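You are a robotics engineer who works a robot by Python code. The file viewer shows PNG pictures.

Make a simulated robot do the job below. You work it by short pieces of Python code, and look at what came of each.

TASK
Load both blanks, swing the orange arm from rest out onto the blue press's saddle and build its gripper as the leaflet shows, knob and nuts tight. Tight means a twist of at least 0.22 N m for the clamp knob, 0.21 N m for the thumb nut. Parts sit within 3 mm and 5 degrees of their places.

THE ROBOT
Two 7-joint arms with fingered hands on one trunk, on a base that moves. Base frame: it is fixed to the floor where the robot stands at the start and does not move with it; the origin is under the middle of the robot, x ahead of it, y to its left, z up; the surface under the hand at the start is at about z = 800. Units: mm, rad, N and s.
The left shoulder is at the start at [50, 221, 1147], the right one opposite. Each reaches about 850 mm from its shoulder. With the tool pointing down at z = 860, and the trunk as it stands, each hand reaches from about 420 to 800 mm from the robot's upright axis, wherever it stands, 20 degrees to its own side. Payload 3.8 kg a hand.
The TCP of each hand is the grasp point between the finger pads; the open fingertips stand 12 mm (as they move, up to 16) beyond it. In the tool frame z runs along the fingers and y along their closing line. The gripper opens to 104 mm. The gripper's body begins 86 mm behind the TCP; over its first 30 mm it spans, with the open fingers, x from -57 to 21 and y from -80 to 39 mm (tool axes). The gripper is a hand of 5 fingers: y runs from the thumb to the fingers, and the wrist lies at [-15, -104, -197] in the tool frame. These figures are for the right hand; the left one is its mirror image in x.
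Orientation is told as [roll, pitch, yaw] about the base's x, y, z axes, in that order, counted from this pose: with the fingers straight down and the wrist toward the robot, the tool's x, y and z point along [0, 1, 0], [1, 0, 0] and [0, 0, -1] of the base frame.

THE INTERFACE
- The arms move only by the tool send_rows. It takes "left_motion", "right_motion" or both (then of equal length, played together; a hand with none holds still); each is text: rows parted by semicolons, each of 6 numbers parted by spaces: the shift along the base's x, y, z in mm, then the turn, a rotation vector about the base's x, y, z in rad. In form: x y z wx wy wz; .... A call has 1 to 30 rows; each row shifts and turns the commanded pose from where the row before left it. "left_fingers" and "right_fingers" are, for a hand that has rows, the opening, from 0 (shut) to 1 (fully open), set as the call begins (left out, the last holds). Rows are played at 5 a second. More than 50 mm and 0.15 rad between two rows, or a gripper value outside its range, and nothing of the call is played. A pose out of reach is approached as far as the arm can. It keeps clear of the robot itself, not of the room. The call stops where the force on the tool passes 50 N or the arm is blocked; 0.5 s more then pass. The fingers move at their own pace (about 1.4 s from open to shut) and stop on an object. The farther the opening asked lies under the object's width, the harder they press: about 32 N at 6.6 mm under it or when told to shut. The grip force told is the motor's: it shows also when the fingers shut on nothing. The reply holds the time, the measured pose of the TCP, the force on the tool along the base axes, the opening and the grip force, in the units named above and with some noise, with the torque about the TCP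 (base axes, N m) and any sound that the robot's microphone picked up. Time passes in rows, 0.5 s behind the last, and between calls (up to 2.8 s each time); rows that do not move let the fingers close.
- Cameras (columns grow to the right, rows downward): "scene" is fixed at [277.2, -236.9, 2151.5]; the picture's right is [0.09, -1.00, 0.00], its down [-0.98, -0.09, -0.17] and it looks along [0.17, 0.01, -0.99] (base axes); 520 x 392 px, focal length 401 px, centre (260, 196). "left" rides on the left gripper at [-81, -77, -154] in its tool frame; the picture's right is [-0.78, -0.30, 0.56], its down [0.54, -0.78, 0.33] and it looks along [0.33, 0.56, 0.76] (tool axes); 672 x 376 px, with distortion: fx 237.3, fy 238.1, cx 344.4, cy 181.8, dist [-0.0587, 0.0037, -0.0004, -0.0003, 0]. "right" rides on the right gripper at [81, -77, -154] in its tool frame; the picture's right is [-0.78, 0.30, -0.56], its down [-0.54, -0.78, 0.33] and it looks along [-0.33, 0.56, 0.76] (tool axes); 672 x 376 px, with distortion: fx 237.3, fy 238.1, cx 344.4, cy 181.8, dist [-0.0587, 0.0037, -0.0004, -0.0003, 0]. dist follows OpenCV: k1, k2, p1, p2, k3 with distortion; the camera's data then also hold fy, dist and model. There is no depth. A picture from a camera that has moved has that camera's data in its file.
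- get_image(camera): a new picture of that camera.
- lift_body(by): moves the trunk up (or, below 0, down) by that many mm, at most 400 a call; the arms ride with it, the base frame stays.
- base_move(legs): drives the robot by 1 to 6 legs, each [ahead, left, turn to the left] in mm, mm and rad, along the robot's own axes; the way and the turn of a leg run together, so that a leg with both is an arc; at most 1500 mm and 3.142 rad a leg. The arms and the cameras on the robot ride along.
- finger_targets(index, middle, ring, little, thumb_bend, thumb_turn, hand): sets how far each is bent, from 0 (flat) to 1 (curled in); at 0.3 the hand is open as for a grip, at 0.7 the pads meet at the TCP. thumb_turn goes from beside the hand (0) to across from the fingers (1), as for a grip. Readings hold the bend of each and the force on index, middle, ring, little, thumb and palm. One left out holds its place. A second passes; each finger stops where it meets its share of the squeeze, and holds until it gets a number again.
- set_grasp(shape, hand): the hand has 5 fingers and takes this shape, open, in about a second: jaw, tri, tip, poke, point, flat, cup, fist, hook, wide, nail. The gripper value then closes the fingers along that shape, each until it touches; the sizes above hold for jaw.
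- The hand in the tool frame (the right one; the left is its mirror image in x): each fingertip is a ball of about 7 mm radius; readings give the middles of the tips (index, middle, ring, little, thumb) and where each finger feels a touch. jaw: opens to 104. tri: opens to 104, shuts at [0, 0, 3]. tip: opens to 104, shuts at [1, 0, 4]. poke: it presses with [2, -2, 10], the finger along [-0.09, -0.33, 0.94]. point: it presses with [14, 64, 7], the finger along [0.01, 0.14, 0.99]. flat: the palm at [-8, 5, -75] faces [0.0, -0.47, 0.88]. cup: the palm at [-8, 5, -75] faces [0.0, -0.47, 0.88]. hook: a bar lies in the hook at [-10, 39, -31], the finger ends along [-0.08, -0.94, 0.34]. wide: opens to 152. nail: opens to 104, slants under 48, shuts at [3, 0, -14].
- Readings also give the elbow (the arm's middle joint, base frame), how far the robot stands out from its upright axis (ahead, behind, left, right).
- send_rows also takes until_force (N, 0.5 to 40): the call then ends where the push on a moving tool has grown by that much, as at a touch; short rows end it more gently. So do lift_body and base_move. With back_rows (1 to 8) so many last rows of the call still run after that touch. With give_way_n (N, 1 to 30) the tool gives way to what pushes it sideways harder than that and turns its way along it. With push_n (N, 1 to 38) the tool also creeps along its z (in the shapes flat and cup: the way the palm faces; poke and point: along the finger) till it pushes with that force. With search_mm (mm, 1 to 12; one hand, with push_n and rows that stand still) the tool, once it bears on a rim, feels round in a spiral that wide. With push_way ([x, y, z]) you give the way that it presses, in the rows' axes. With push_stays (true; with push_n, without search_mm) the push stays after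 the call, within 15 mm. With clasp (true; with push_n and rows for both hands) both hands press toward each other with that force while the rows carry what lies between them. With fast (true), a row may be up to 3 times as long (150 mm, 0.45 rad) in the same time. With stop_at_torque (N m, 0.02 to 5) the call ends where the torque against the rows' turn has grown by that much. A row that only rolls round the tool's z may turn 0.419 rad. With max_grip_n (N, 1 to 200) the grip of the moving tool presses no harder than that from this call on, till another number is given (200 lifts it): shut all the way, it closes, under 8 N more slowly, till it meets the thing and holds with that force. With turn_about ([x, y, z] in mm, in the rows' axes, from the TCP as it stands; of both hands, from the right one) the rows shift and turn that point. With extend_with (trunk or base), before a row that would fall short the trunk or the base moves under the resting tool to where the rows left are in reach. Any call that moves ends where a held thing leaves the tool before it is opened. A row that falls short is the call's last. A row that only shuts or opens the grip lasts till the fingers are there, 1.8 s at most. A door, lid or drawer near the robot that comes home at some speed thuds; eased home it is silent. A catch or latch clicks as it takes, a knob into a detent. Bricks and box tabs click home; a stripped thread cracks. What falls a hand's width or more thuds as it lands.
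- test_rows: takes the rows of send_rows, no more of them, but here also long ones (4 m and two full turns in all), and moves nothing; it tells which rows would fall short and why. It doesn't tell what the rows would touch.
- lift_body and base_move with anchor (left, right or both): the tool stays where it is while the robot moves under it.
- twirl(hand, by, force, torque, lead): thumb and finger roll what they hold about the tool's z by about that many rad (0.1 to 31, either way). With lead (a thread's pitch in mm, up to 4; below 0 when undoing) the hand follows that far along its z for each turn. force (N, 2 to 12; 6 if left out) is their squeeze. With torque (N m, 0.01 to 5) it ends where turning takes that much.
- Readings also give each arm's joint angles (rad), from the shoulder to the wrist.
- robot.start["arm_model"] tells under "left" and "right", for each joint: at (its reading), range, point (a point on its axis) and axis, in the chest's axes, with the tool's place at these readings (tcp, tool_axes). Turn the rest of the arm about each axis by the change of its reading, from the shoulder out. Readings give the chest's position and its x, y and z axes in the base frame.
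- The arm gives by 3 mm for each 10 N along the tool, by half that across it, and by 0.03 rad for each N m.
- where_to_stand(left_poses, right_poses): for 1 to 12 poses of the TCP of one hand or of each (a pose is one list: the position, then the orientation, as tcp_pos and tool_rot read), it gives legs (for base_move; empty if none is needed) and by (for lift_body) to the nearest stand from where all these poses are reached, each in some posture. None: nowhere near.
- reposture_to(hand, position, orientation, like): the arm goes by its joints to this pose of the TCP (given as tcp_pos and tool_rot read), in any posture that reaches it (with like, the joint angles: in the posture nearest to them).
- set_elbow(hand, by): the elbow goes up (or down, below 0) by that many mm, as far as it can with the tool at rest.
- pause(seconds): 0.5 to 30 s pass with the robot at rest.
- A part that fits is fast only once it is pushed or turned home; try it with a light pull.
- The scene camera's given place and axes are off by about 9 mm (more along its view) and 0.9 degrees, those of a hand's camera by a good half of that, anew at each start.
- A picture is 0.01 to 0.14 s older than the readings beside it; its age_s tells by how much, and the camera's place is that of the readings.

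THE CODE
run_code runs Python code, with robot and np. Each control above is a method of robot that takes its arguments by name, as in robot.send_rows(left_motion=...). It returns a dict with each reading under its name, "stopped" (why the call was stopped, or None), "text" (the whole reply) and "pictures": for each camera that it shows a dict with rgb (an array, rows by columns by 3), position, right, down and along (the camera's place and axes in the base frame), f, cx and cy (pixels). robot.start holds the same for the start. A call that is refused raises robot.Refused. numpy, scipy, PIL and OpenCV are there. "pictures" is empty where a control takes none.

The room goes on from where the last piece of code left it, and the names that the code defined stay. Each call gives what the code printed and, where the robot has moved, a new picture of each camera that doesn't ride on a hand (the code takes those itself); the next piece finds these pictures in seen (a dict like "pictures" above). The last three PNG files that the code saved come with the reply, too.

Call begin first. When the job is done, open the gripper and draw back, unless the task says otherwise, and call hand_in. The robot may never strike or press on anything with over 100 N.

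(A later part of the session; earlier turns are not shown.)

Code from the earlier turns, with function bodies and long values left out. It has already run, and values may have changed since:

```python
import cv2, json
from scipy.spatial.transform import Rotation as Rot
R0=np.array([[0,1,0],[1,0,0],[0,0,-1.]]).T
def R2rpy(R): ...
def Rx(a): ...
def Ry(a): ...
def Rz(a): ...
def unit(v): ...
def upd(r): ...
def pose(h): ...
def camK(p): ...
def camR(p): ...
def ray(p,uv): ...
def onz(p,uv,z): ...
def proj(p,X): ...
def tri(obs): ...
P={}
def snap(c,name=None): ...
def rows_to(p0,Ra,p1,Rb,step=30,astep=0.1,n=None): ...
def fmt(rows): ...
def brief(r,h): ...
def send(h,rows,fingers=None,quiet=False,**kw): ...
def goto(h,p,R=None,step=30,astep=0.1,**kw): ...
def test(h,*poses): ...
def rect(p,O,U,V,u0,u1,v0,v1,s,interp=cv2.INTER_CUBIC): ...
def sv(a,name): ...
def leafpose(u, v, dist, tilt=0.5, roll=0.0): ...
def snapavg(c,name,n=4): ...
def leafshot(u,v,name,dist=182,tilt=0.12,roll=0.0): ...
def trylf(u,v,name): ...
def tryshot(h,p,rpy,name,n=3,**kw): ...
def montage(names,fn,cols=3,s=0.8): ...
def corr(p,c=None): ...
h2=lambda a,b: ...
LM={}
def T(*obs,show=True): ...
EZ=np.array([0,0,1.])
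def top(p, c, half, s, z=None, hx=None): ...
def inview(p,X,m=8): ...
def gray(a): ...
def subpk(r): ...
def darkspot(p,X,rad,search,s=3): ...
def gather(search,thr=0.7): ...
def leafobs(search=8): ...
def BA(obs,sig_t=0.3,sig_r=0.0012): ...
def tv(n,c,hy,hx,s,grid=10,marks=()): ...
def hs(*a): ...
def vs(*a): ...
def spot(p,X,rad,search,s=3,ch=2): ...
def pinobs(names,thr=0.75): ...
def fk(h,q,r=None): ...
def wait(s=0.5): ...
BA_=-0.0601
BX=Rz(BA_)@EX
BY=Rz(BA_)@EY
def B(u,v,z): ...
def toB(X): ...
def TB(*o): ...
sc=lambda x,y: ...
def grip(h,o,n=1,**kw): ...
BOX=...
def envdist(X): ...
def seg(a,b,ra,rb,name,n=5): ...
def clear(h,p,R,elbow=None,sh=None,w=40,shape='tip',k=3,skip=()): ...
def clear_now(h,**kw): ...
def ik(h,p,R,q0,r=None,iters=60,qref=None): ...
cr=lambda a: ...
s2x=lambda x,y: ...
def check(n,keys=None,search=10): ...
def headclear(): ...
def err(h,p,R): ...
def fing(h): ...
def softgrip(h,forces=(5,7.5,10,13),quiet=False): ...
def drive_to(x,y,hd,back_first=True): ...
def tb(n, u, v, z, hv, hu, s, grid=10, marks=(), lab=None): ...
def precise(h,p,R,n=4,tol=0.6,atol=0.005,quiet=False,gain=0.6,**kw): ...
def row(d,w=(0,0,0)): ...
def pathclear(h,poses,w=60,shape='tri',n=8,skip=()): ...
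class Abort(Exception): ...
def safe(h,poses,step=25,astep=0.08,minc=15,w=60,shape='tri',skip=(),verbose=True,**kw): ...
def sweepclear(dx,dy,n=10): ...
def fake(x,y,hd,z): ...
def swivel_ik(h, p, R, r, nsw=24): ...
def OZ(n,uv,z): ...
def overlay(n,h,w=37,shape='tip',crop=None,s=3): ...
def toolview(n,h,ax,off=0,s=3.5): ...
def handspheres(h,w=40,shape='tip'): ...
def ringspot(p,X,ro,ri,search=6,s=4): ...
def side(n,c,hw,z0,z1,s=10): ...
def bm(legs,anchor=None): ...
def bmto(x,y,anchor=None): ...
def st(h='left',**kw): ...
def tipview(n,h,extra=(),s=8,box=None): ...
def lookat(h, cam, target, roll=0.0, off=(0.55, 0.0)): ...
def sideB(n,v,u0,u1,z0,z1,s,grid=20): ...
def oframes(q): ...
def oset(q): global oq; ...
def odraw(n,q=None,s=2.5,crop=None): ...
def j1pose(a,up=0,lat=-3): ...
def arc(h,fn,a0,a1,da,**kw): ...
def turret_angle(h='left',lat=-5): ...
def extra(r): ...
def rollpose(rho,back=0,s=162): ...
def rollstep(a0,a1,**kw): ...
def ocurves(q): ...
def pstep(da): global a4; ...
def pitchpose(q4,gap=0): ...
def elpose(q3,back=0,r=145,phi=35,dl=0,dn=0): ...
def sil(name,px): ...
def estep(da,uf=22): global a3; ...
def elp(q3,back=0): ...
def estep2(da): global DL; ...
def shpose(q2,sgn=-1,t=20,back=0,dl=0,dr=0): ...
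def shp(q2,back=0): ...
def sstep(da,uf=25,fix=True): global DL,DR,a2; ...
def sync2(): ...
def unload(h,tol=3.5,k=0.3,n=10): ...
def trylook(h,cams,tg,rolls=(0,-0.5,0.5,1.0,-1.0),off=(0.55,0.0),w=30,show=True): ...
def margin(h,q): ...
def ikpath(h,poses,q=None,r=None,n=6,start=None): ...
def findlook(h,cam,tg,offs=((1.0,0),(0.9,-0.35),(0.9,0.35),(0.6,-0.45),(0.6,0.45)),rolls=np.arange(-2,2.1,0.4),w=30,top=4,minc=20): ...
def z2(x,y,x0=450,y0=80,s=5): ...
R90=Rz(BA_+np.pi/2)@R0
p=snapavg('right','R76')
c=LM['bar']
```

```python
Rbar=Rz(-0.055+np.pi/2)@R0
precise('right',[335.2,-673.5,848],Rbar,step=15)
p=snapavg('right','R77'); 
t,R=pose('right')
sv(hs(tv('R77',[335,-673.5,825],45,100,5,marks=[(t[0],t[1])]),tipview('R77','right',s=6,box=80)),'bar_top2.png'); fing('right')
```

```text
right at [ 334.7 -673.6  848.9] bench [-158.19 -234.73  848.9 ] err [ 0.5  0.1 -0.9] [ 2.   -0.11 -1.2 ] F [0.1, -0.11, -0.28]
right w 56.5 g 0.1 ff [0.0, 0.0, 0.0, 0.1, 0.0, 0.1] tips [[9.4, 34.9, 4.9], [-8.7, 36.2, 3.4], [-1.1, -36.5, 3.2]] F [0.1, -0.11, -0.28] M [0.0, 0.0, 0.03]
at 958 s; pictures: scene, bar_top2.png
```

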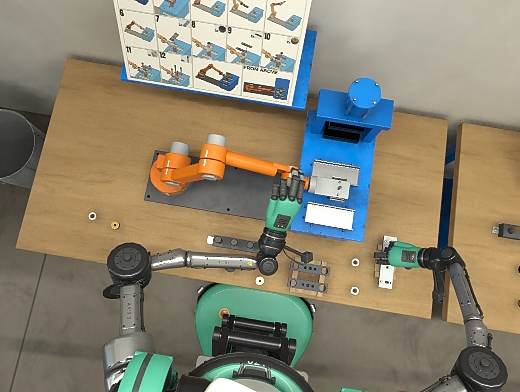

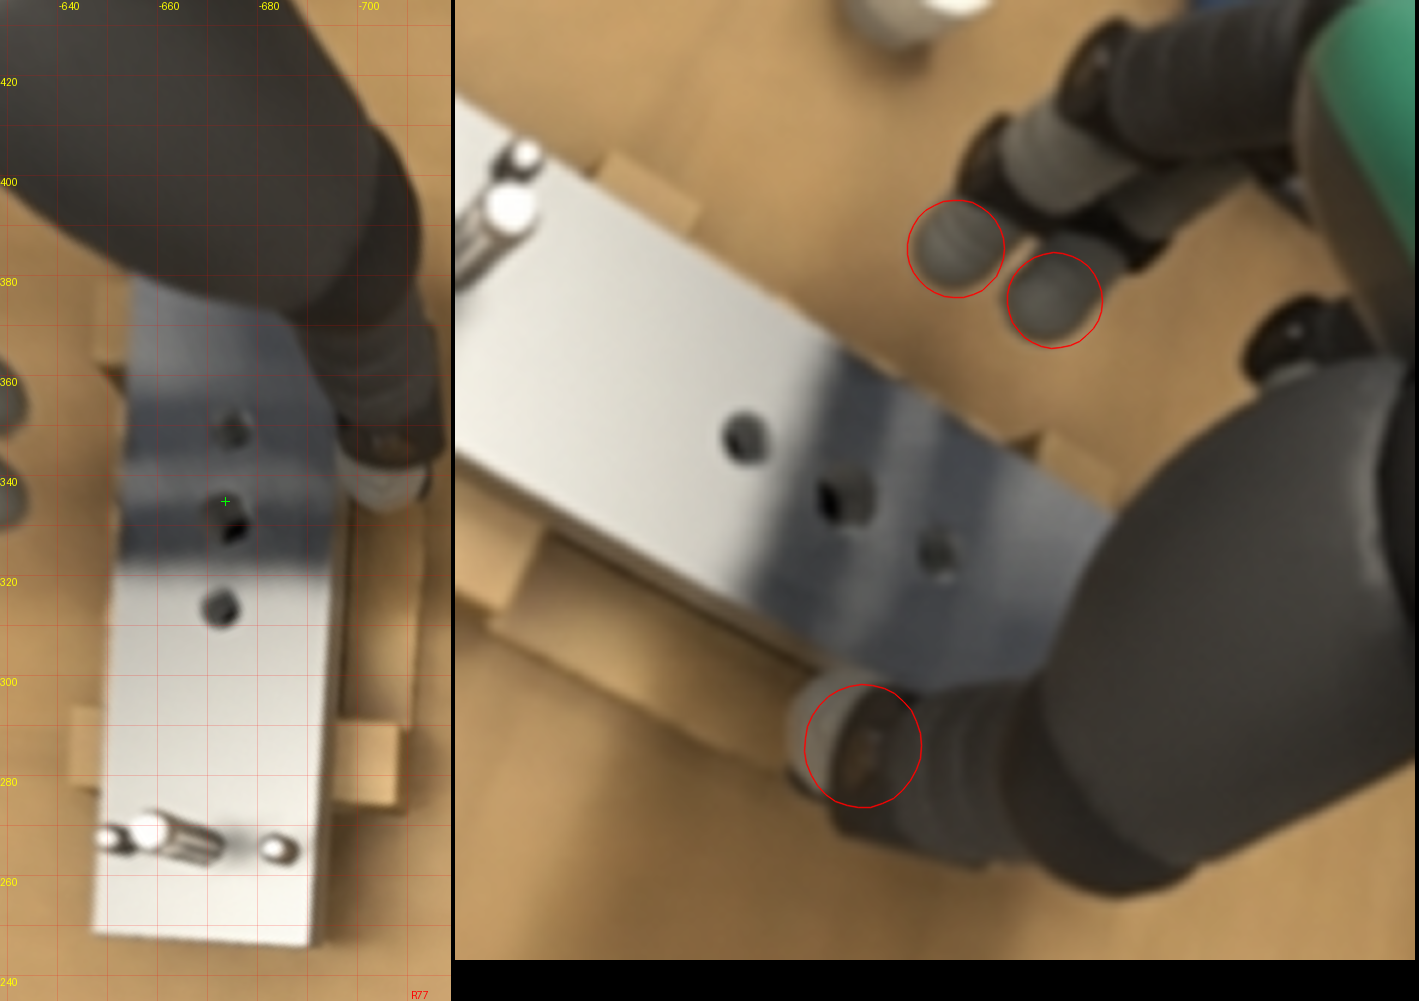

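```python
def barrel(n,z=825,guess=None):
    p=corr(n); t,R=pose('right'); ax=-R[:,0]  # along the bar, away from the robot
    g=np.r_[t[:2],z] if guess is None else guess
    mx,X=darkspot(p,g-ax*18,3.6,7); X=X+ax*18
    print(n,'score %.2f'%mx,'centre',X,'minus TCP',X-t); return X
X=barrel('R77')
t,R=pose('right')
send('right',rows_to(t,R,np.r_[X[:2],833],R,step=6),quiet=True); wait(0.6)
snapavg('right','R78'); X=barrel('R78'); t,R=pose('right')
sv(hs(tv('R78',[335,-673.5,825],45,100,5,marks=[(t[0],t[1])]),tipview('R78','right',s=6,box=80)),'bar_top3.png'); fing('right')
```

```text
R77 score 0.93 centre [ 331.09 -673.8   825.  ] minus TCP [ -3.61  -0.2  -23.9 ]
R78 score 0.69 centre [ 331.62 -674.05  825.  ] minus TCP [ 1.12 -0.35 -7.6 ]
right w 56.5 g 0.1 ff [0.1, 0.0, 0.0, 0.0, 0.0, 0.0] tips [[9.4, 34.9, 4.9], [-8.7, 36.2, 3.4], [-1.1, -36.5, 3.2]] F [-0.09, 0.41, -0.22] M [0.02, 0.0, -0.01]
at 960 s; pictures: scene, bar_top3.png
```

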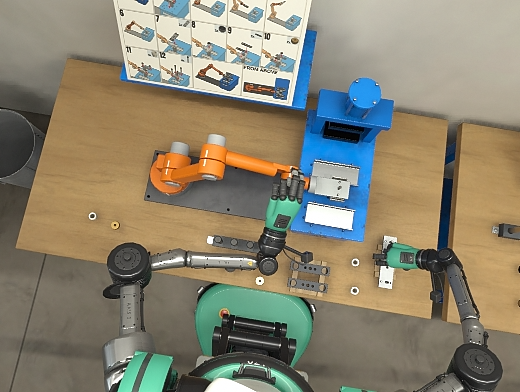

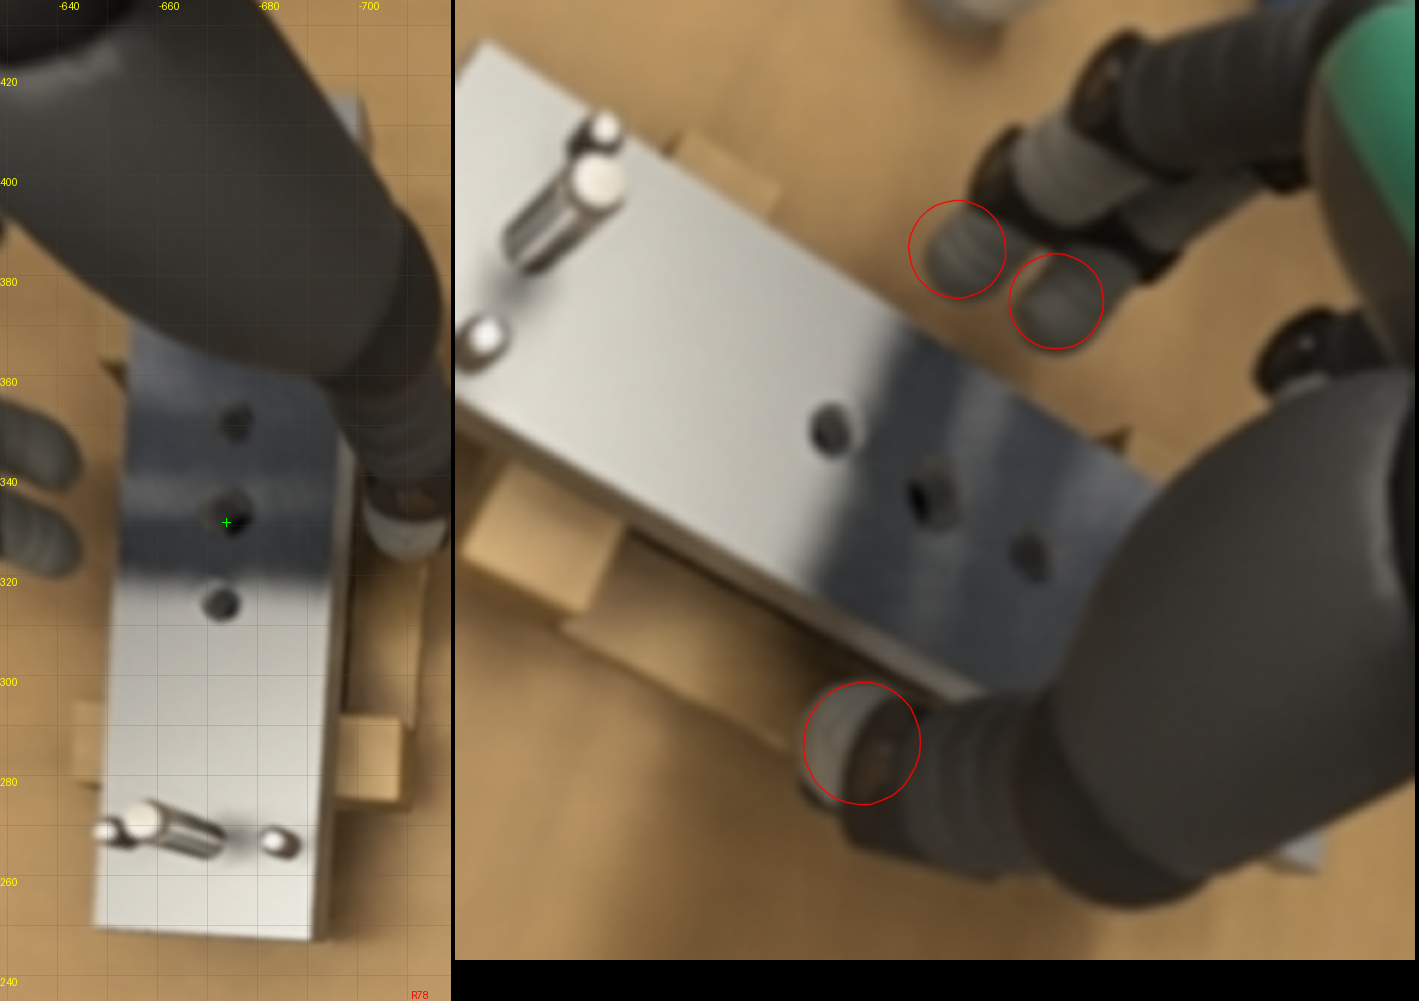

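```python
send('right',[np.r_[0.6,-0.2,-4,0,0,0]]*2,quiet=True); wait(0.5); print(pose('right')[0])
grip('right',0.48,n=3); fing('right')
softgrip('right',(4,6,9,12))
snapavg('right','R79'); t,R=pose('right')
sv(hs(tv('R79',[335,-673.5,825],45,100,5,marks=[(t[0],t[1])]),tipview('R79','right',s=6,box=80)),'bar_top4.png')
```

```text
[ 331.8 -675.4  824.4]
right w 49.7 g 0.0 ff [0.0, 0.0, 0.0, 0.0, 0.0, 0.1] tips [[8.3, 32.3, 3.8], [-8.6, 32.7, 4.5], [0.1, -33.0, 3.2]] F [0.31, 0.2, 0.21] M [0.0, -0.01, -0.02]
right w 38.1 g 11.8 ff [6.3, 5.4, 0.0, 0.0, 11.5, 0.0] tips [[8.8, 26.5, 4.5], [-8.5, 26.2, 4.7], [0.7, -28.7, 3.6]] F [0.33, -0.16, 0.1] M [-0.05, -0.01, -0.01] right_touch=[[9.7, 21.7, 5.1], [-8.8, 20.8, 3.3], None, None, [0.8, -22.7, 3.3]]
at 965 s; pictures: scene, bar_top4.png
```

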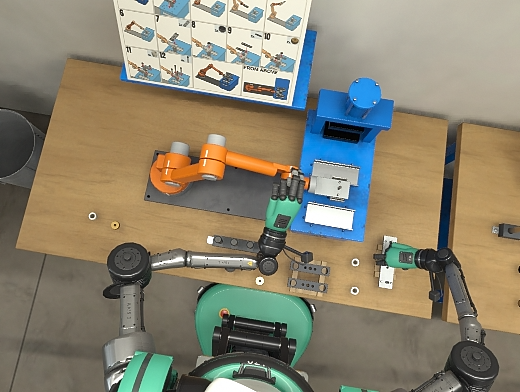

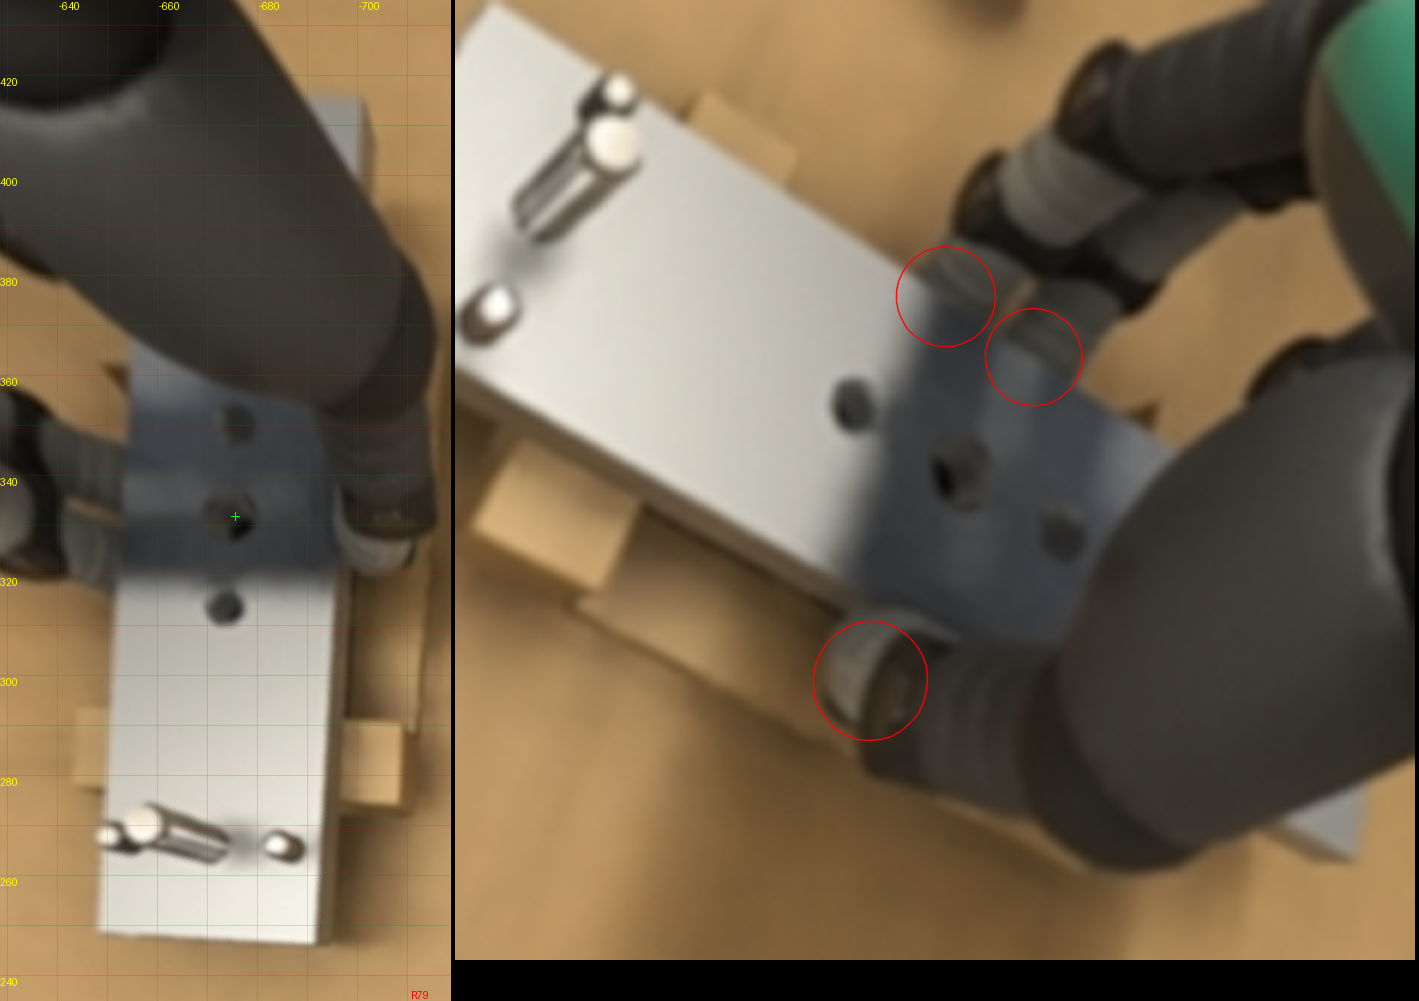

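```python
send('right',[np.r_[0,0,4,0,0,0]]*5,quiet=True); wait(1.0); fing('right')
snapavg('right','R80'); t,R=pose('right')
a=P['R79']['rgb'][120:300,210:420]; b=P['R80']['rgb'][120:300,210:420]
sv(cv2.resize(hs(a,b),None,fx=3.3,fy=3.3,interpolation=cv2.INTER_CUBIC),'bar_lift.png')
```

```text
right w 37.9 g 12.1 ff [6.4, 5.6, 0.1, 0.0, 11.8, 0.1] tips [[8.2, 26.4, 3.7], [-8.5, 26.2, 4.7], [0.2, -27.9, 1.8]] F [0.06, 0.01, -2.43] M [-0.01, 0.01, -0.04] right_touch=[[9.1, 21.2, 4.6], [-9.4, 20.7, 3.9], None, None, [0.8, -23.4, 3.0]]
at 968 s; pictures: scene, bar_lift.png
```

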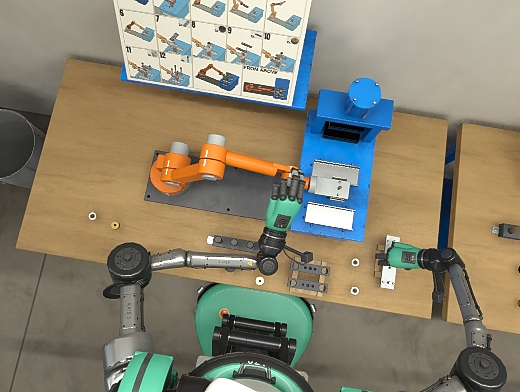

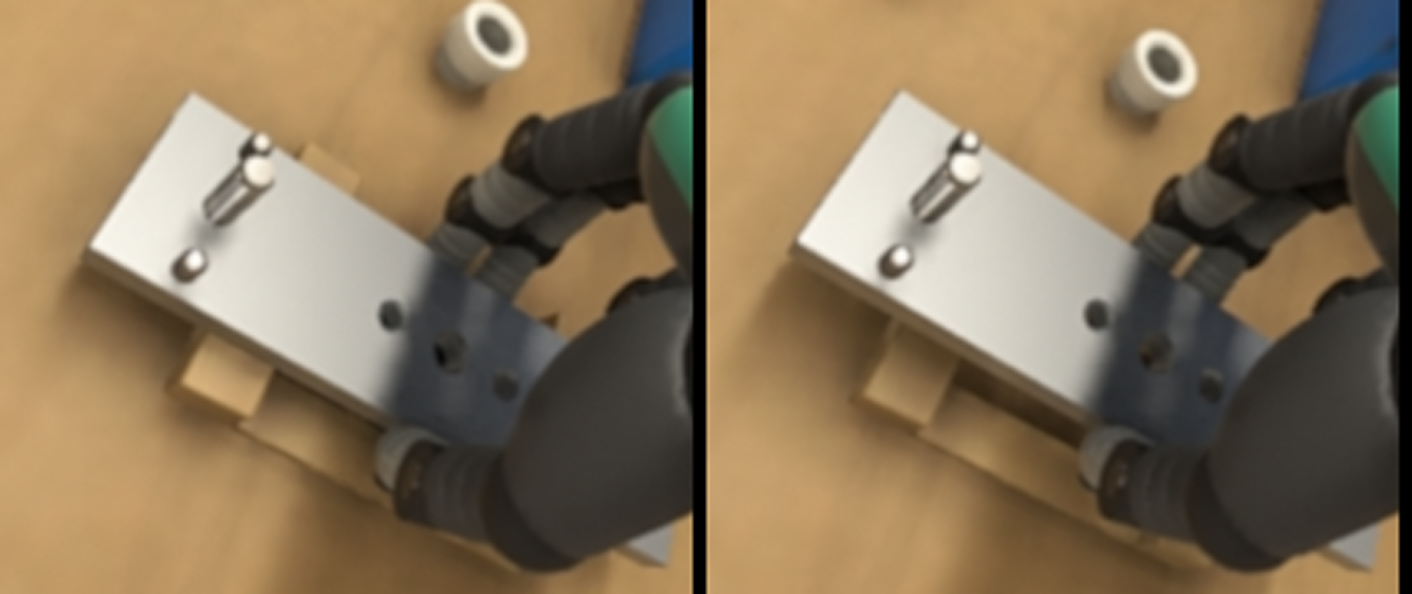

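```python
t,R=pose('right'); print(BOX)
RR=R90
safe('right',[(np.r_[t[:2],1000],RR),(np.r_[t[0]+40,t[1]+20,1150],RR),(B(-1,0,1150),RR)],w=44,step=20)
precise('right',B(-1,0,1128),RR,step=10)
p=snapavg('left','L81'); sv(cv2.resize(p['rgb'],None,fx=2,fy=2,interpolation=cv2.INTER_CUBIC),'L81.png')
p=snapavg('right','R81'); sv(cv2.resize(p['rgb'],None,fx=2,fy=2,interpolation=cv2.INTER_CUBIC),'R81.png'); fing('right')
```

```text
{'table': ([-317, -405, 760], [374, 990, 800]), 'wall': ([380, -2000, 0], [600, 2000, 2500]), 'bed': ([-125, -108, 963], [257, 108, 974]), 'frame': ([168, -98, 1120], [242, 98, 1155]), 'cyl': ([163, -42, 1155], [247, 42, 1265]), 'saddle': ([-31, -20, 1048], [31, 20, 1069]), 'post': ([-17, -17, 974], [17, 17, 1050]), 'shelf': ([157, 135, 1170], [380, 613, 1260]), 'leaf1': ([185, 135, 1260], [380, 613, 1350]), 'leaf2': ([235, 135, 1350], [380, 613, 1500]), 'leg1': ([333, 160, 800], [373, 185, 1190]), 'leg2': ([333, 560, 800], [373, 590, 1190]), 'rack': ([-200, 135, 800], [-168, 353, 921]), 'plate': ([-87, 100, 800], [87, 600, 810]), 'table2': ([-317, -1500, 760], [374, -440, 800]), 'body': ([-115, -93, 800], [246, 93, 965]), 'colL': ([182, 62, 974], [230, 95, 1120]), 'colR': ([182, -95, 974], [230, -62, 1120]), 'die': ([175, -55, 974], [240, 55, 1070]), 'blankA': ([-96, -70, 974], [-35, 70, 992]), 'blankB': ([35, -70, 974], [96, 70, 992])}
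right [ 332.3 -674.2 1001. ] elbow [26.8, -768.8, 1299.9] [(107, 'bed', 'finger'), (112, 'body', 'finger')]
right [ 373.3 -657.  1148.9] elbow [52.5, -756.2, 1325.9] [(184, 'o_pl0', 'finger'), (190, 'blankA', 'finger')]
right [ 505.4 -447.8 1148.7] elbow [199.7, -651.7, 1338.3] [(60, 'o_stud', 'thumb'), (69, 'o_fl', 'finger')]
right at [ 506.5 -449.  1128.1] bench [  -0.19   -0.21 1128.1 ] err [-0.8   0.26 -0.1 ] [ 3.11  1.83 -6.31] F [0.09, -0.01, -1.93]
right w 37.3 g 11.7 ff [6.4, 5.3, 0.0, 0.1, 11.4, 0.0] tips [[8.2, 26.4, 3.7], [-8.5, 26.2, 4.7], [0.2, -27.5, 3.1]] F [0.09, -0.01, -1.93] M [0.0, -0.01, -0.01] right_touch=[[8.0, 20.6, 4.3], [-8.8, 20.9, 3.9], None, None, [0.2, -22.9, 3.2]]
at 982 s; pictures: scene, L81.png, R81.png
```

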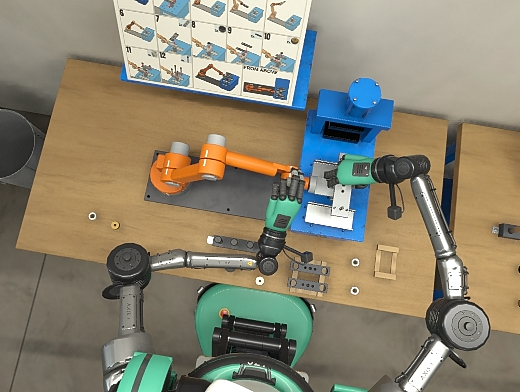

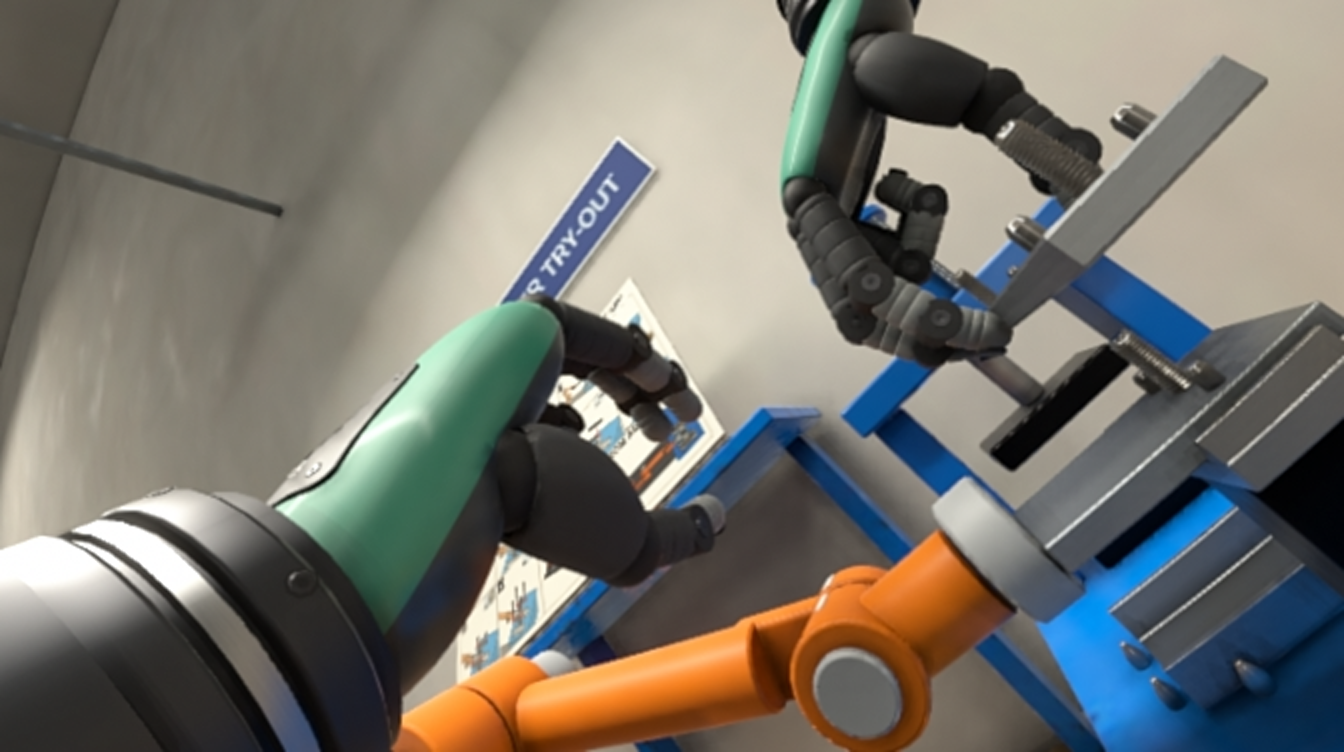

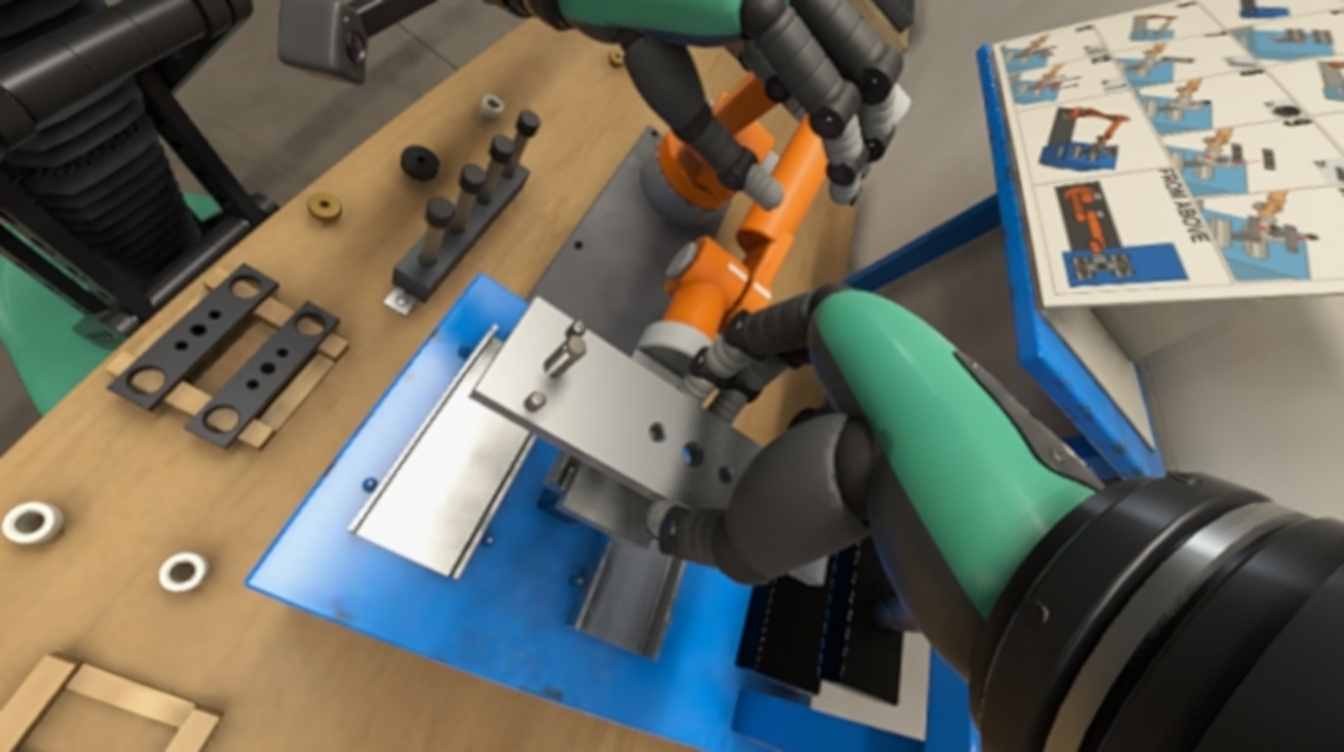

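```python
def zoom(n,x0,y0,x1,y1,s,curves=(),gain=1.0,p=None,ticks=True):
    p=p or corr(n); im=cv2.resize(p['rgb'][y0:y1,x0:x1],None,fx=s,fy=s,interpolation=cv2.INTER_CUBIC)
    if gain!=1: im=np.clip(255*(im/255.)**(1/gain),0,255).astype(np.uint8)
    im=np.ascontiguousarray(im)
    for c,col in curves:
        c=np.array(c)
        if ((c-p['position'])@p['along']).min()<15: continue
        cv2.polylines(im,[np.round((proj(p,c)-[x0,y0]+0.5)*s*8-4).astype(np.int32)],False,col,1,cv2.LINE_AA,3)
    return im
KS=np.linspace(0,2*np.pi,25)
def circ(c,r): return np.array([[c[0]+r*np.cos(k),c[1]+r*np.sin(k),c[2]] for k in KS])
def rectc(hu,v0,v1,z): return np.array([[-hu,v0,z],[hu,v0,z],[hu,v1,z],[-hu,v1,z],[-hu,v0,z]],float)
def boxc(hu,v0,v1,z0,z1): return [rectc(hu,v0,v1,z0),rectc(hu,v0,v1,z1)]+[np.array([[a,b,z0],[a,b,z1]],float) for a in(-hu,hu) for b in(v0,v1)]
def place(cs,o,R,col): return [(np.array(o)+c@R.T,col) for c in cs]
RBn=Rz(BA_)
M_plate=boxc(24,-29,64,-10,0)+[circ((0,0,23),4),circ((0,0,0),4)]+[circ((u,0,z),3) for u in(-18,18) for z in(0,7)]
M_bar=boxc(85,-22,22,-10,0)+[circ((0,0,0),4.5),circ((0,0,-10),4.5)]+[circ((u,0,0),3.5) for u in(-18,18)]+[circ((u,0,z),4) for u in(-65.65,65.65) for z in(0,22)]+[circ((u,v,z),3) for u in(-65.65,65.65) for v in(-16,16) for z in(0,7)]
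t,R=pose('right')
sv(zoom('L81',480,15,672,260,5,place(M_plate,B(-3.3,1.2,1073),RBn,(0,255,255))+place(M_bar,t+[0,0.5,0.6],RBn,(255,0,0)),gain=1.3),'z81.png')
```

```text
at 982 s; pictures: z81.png
```

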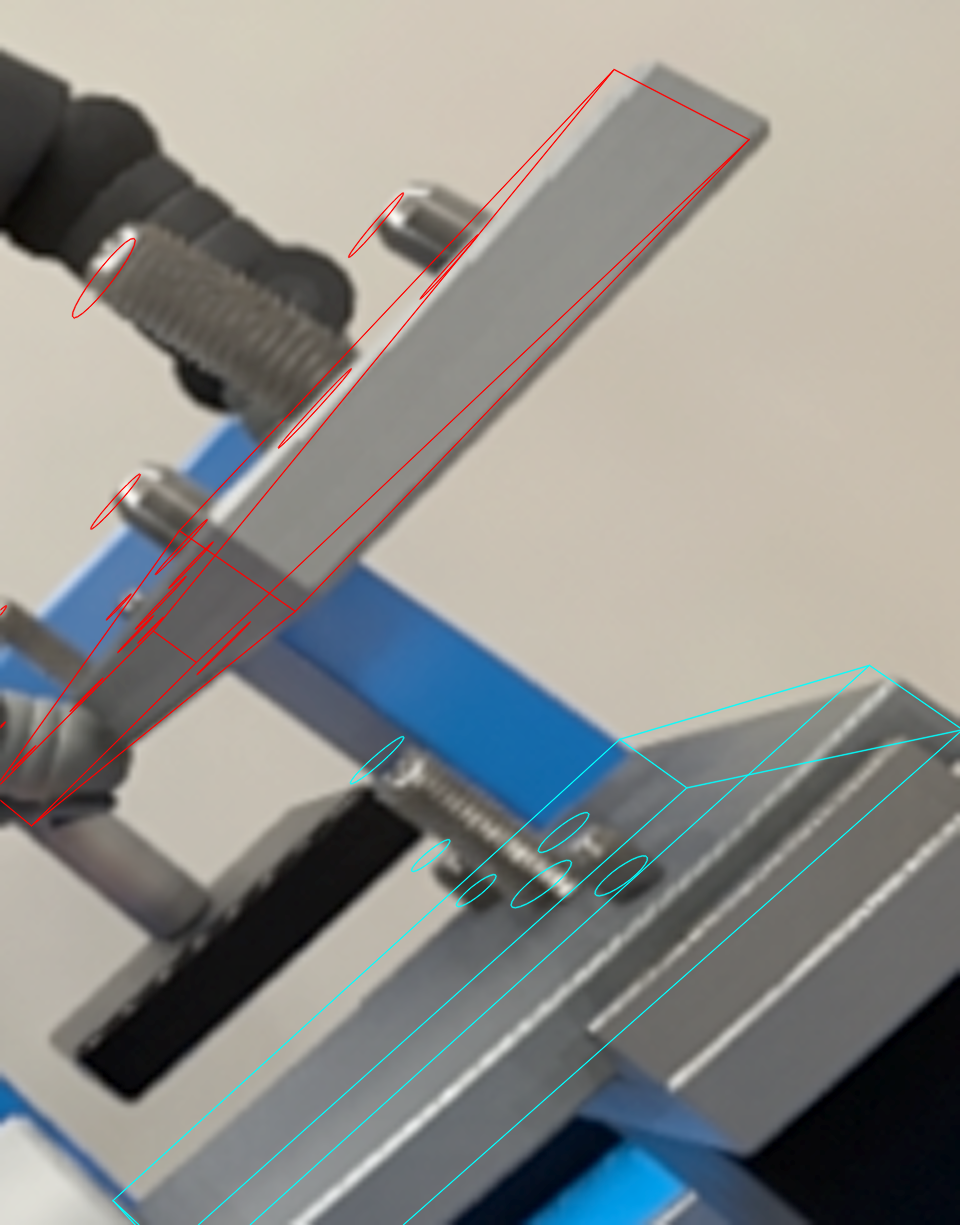

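```python
from scipy.optimize import least_squares
def zpx(x,y,x0,y0,s): return np.array([x0+(x+0.5)/s-0.5,y0+(y+0.5)/s-0.5])
def fitpose(obs,o0,R0_,sr=0.02,sp=10,show=True,sig=0.5):
    # obs: list of (picture name, local point, pixel)
    pics={n:corr(n) for n,_,_ in obs}
    def res(x):
        R=Rot.from_rotvec(x[3:]).as_matrix()@R0_
        return np.r_[np.concatenate([(proj(pics[n],o0+x[:3]+R@np.array(l,float))-px)/sig for n,l,px in obs]),x[:3]/sp,x[3:]/sr]
    s=least_squares(res,np.zeros(6),loss='soft_l1'); x=s.x; C=np.linalg.inv(s.jac.T@s.jac)
    if show: print('bench',toB(o0+x[:3]),'+-',np.sqrt(np.diag(C))[:3],'rot(mrad)',x[3:]*1000,'res',np.round(res(x)[:-6]*sig,1))
    return o0+x[:3],Rot.from_rotvec(x[3:]).as_matrix()@R0_
Z81=lambda x,y: zpx(x,y,480,15,5)
op,Rp=fitpose([('L81',l,Z81(*px)) for l,px in [((0,0,23),(404,772)),((0,0,0),(565,893)),((-18,0,7),(585,840)),((-18,0,0),(640,882)),((18,0,7),(449,866)),((-24,-29,0),(893,680)),((24,-29,0),(635,750))]]+[('L81',(-24,64,0),h2(1050,545))],B(0,0,1073),RBn,sr=0.005)
ob,Rb=fitpose([('L81',l,Z81(*px)) for l,px in [((-85,-22,0),(655,63)),((-85,-22,-10),(770,127)),((-85,22,0),(212,525)),((-85,22,-10),(312,593)),((-65.65,0,22),(113,252)),((65.65,0,22),(2,615)),((-65.65,-16,7),(400,205)),((-65.65,16,7),(132,485)),((65.65,-16,7),(125,603))]],t,RBn,sr=0.02)
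check('R81')
sv(hs(tb('R81',0,0,1073,70,70,6,marks=[(0,-29,24,0.01),(0,0,31,20)]),tb('R81',0,0,t[2]+0.5,50,100,4.2,marks=[(0,0,85,22),(0,0,4.5),(-18,0,3.5),(-65.65,0,4)])),'r81top.png')
```

```text
bench [   0.81   -0.92 1069.36] +- [1.   0.43 0.3 ] rot(mrad) [-4.52 -0.98  6.22] res [-0.5 -0.1 -0.3 -0.   0.8  0.6  1.2  0.7  0.6 -0.3 -0.9 -0.2  0.2 -0.1 -0.6 -0.3]
bench [  -0.14   -1.43 1128.44] +- [0.69 0.44 0.23] rot(mrad) [18.38 -3.68  2.68] res [-2.3 -1.5  1.5  0.1 -2.7 -2.8  0.3  0.1  2.3  1.9 -0.7 -0.1 -0.2  1.4  0.1  0.1  0.3 -0.3]
R81 seen - map: [('b2', array([-0.1, -2.9])), ('b4', array([-0.1, -1.7])), ('nutL', array([ 0.4, -3. ])), ('nutR', array([ 0.2, -2. ])), ('knob', array([ 1.5, -2.5])), ('railA', array([ 0.2, -1.8])), ('railB', array([ 0.2, -1.8])), ('pin1', array([-3.9, -2.5])), ('pin8', array([ 0. , -1.2])), ('pin11', array([-0.9, -1.5]))]
at 982 s; pictures: r81top.png
```

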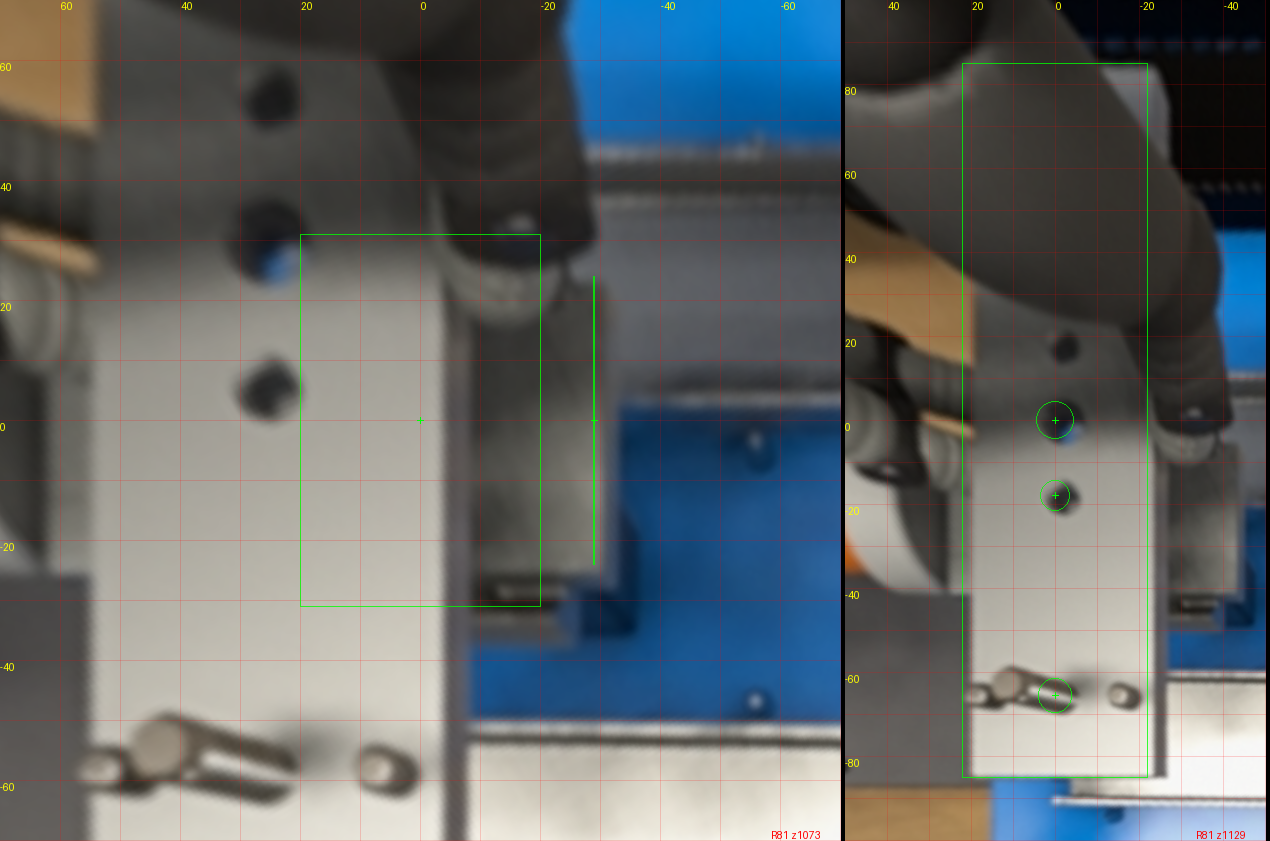

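```python
send('right',[np.r_[BX*0.2+BY*0.1-EZ*5.5,0,0,0]]*4,quiet=True); wait(0.6); t,R=pose('right'); print(toB(t))
snapavg('left','L82'); snapavg('right','R82')
sv(zoom('L82',500,60,672,260,6,place(M_plate,op,Rp,(0,255,255))+place(M_bar,np.r_[op[:2],t[2]+0.3],RBn,(255,0,0)),gain=1.3),'z82.png')
sv(hs(tb('R82',0,0,1069.5,50,50,6,marks=[(0,-30,24,0.01)]),tb('R82',0,0,t[2]+0.5,50,100,4.2,marks=[(0,0,85,22),(0,0,4.5),(-18,0,3.5),(-65.65,0,4)])),'r82top.png')
```

```text
[   0.67    0.44 1106.  ]
at 983 s; pictures: scene, z82.png, r82top.png
```

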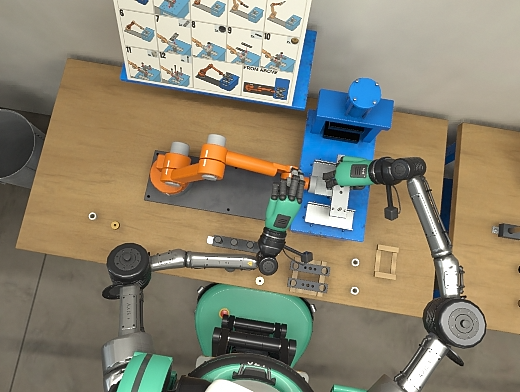

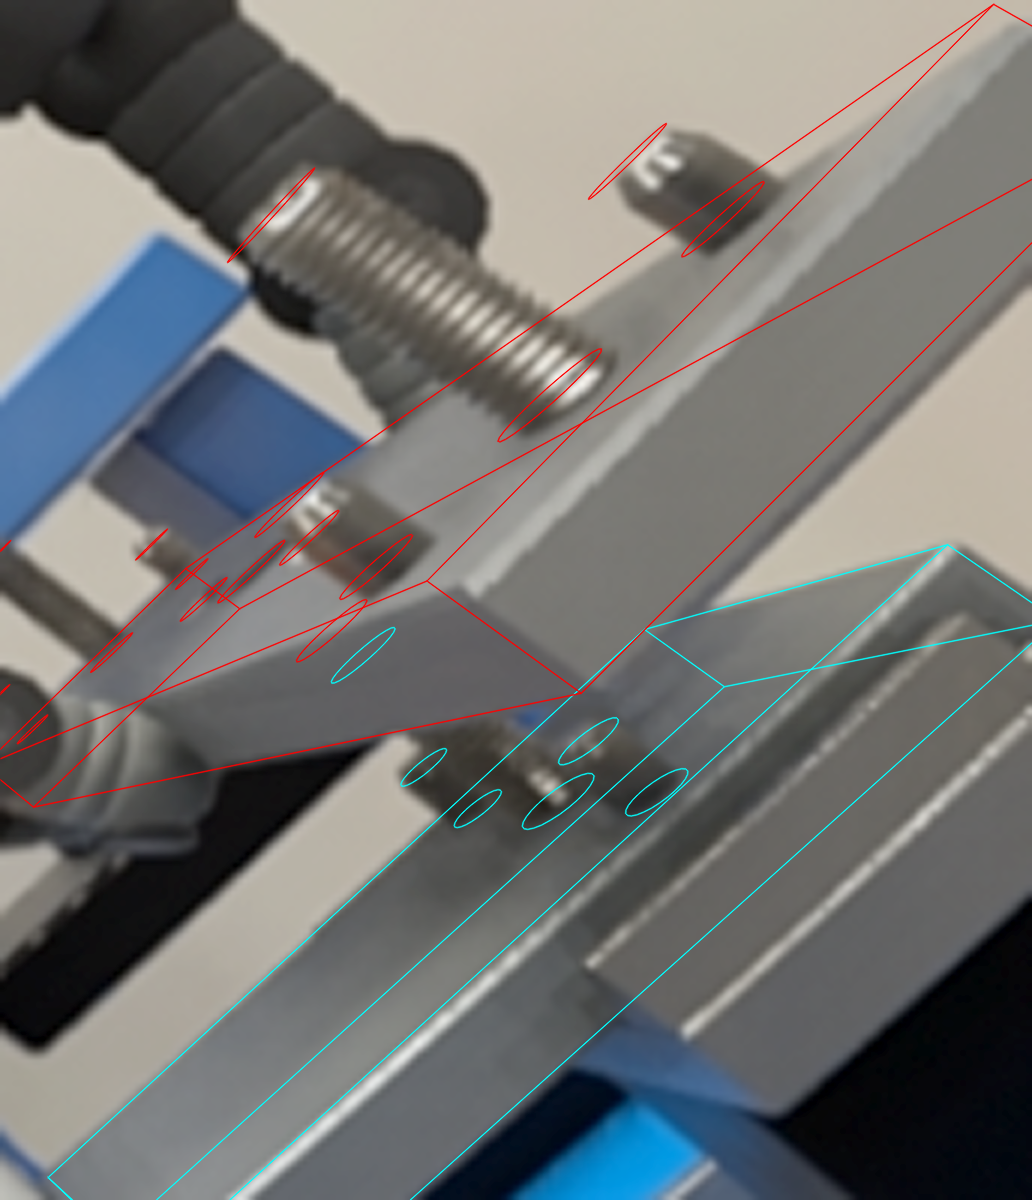

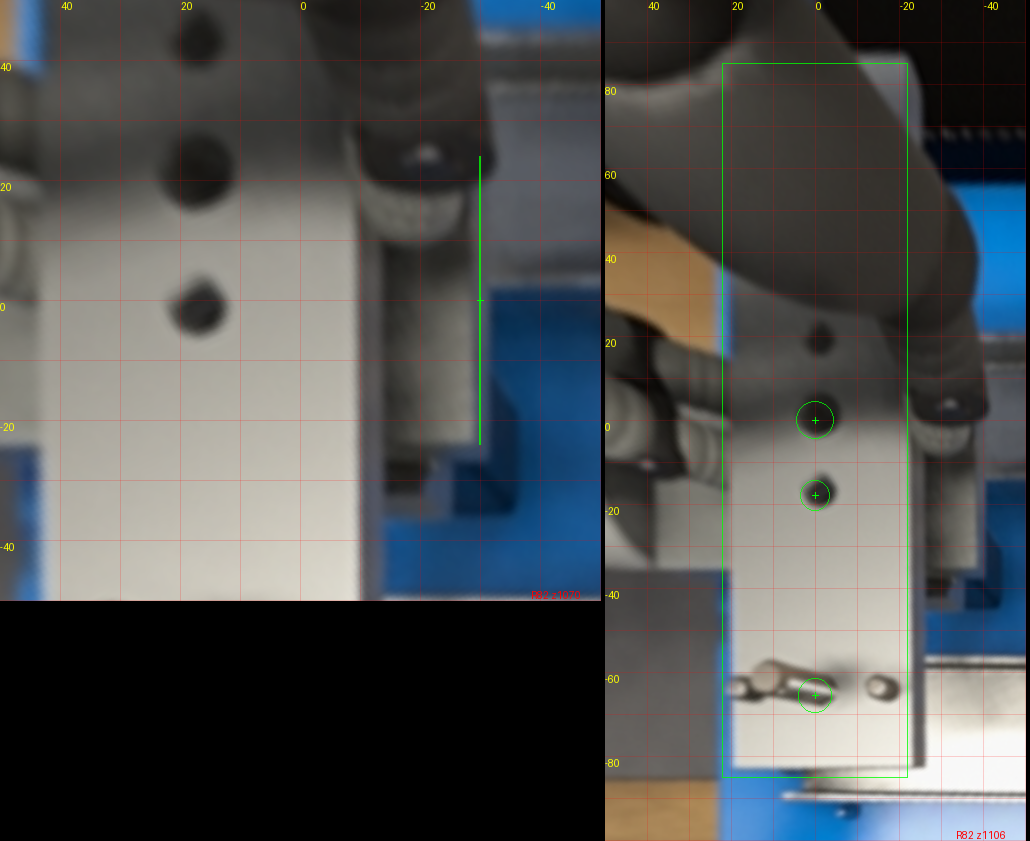

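```python
def down(h,dz,step=1.5,uf=3.5,**kw):
    n=int(np.ceil(dz/step)); r=send(h,[np.r_[0,0,-dz/n,0,0,0]]*n,quiet=True,until_force=uf,**kw); s=r['stopped']; ex=extra(r)
    r=wait(0.6); print('bench',toB(pose(h)[0]),'F',RBn.T@r[h+'_mean force'],'M',RBn.T@r[h+'_moment'],'w',r[h+'_width'],'STOP' if s else '',{k:v for k,v in ex.items() if 'stopped' not in k}); return s
down('right',12)
snapavg('left','L83'); snapavg('right','R83'); t,R=pose('right')
sv(hs(zoom('L83',520,100,672,260,5,gain=1.3),zoom('R83',230,140,400,290,4,gain=1.3)),'z83.png')
```

```text
bench [   1.13    1.17 1094.3 ] F [-0.92  0.41 -1.76] M [-0.    0.04 -0.03] w 36.3  {}
at 986 s; pictures: scene, z83.png
```

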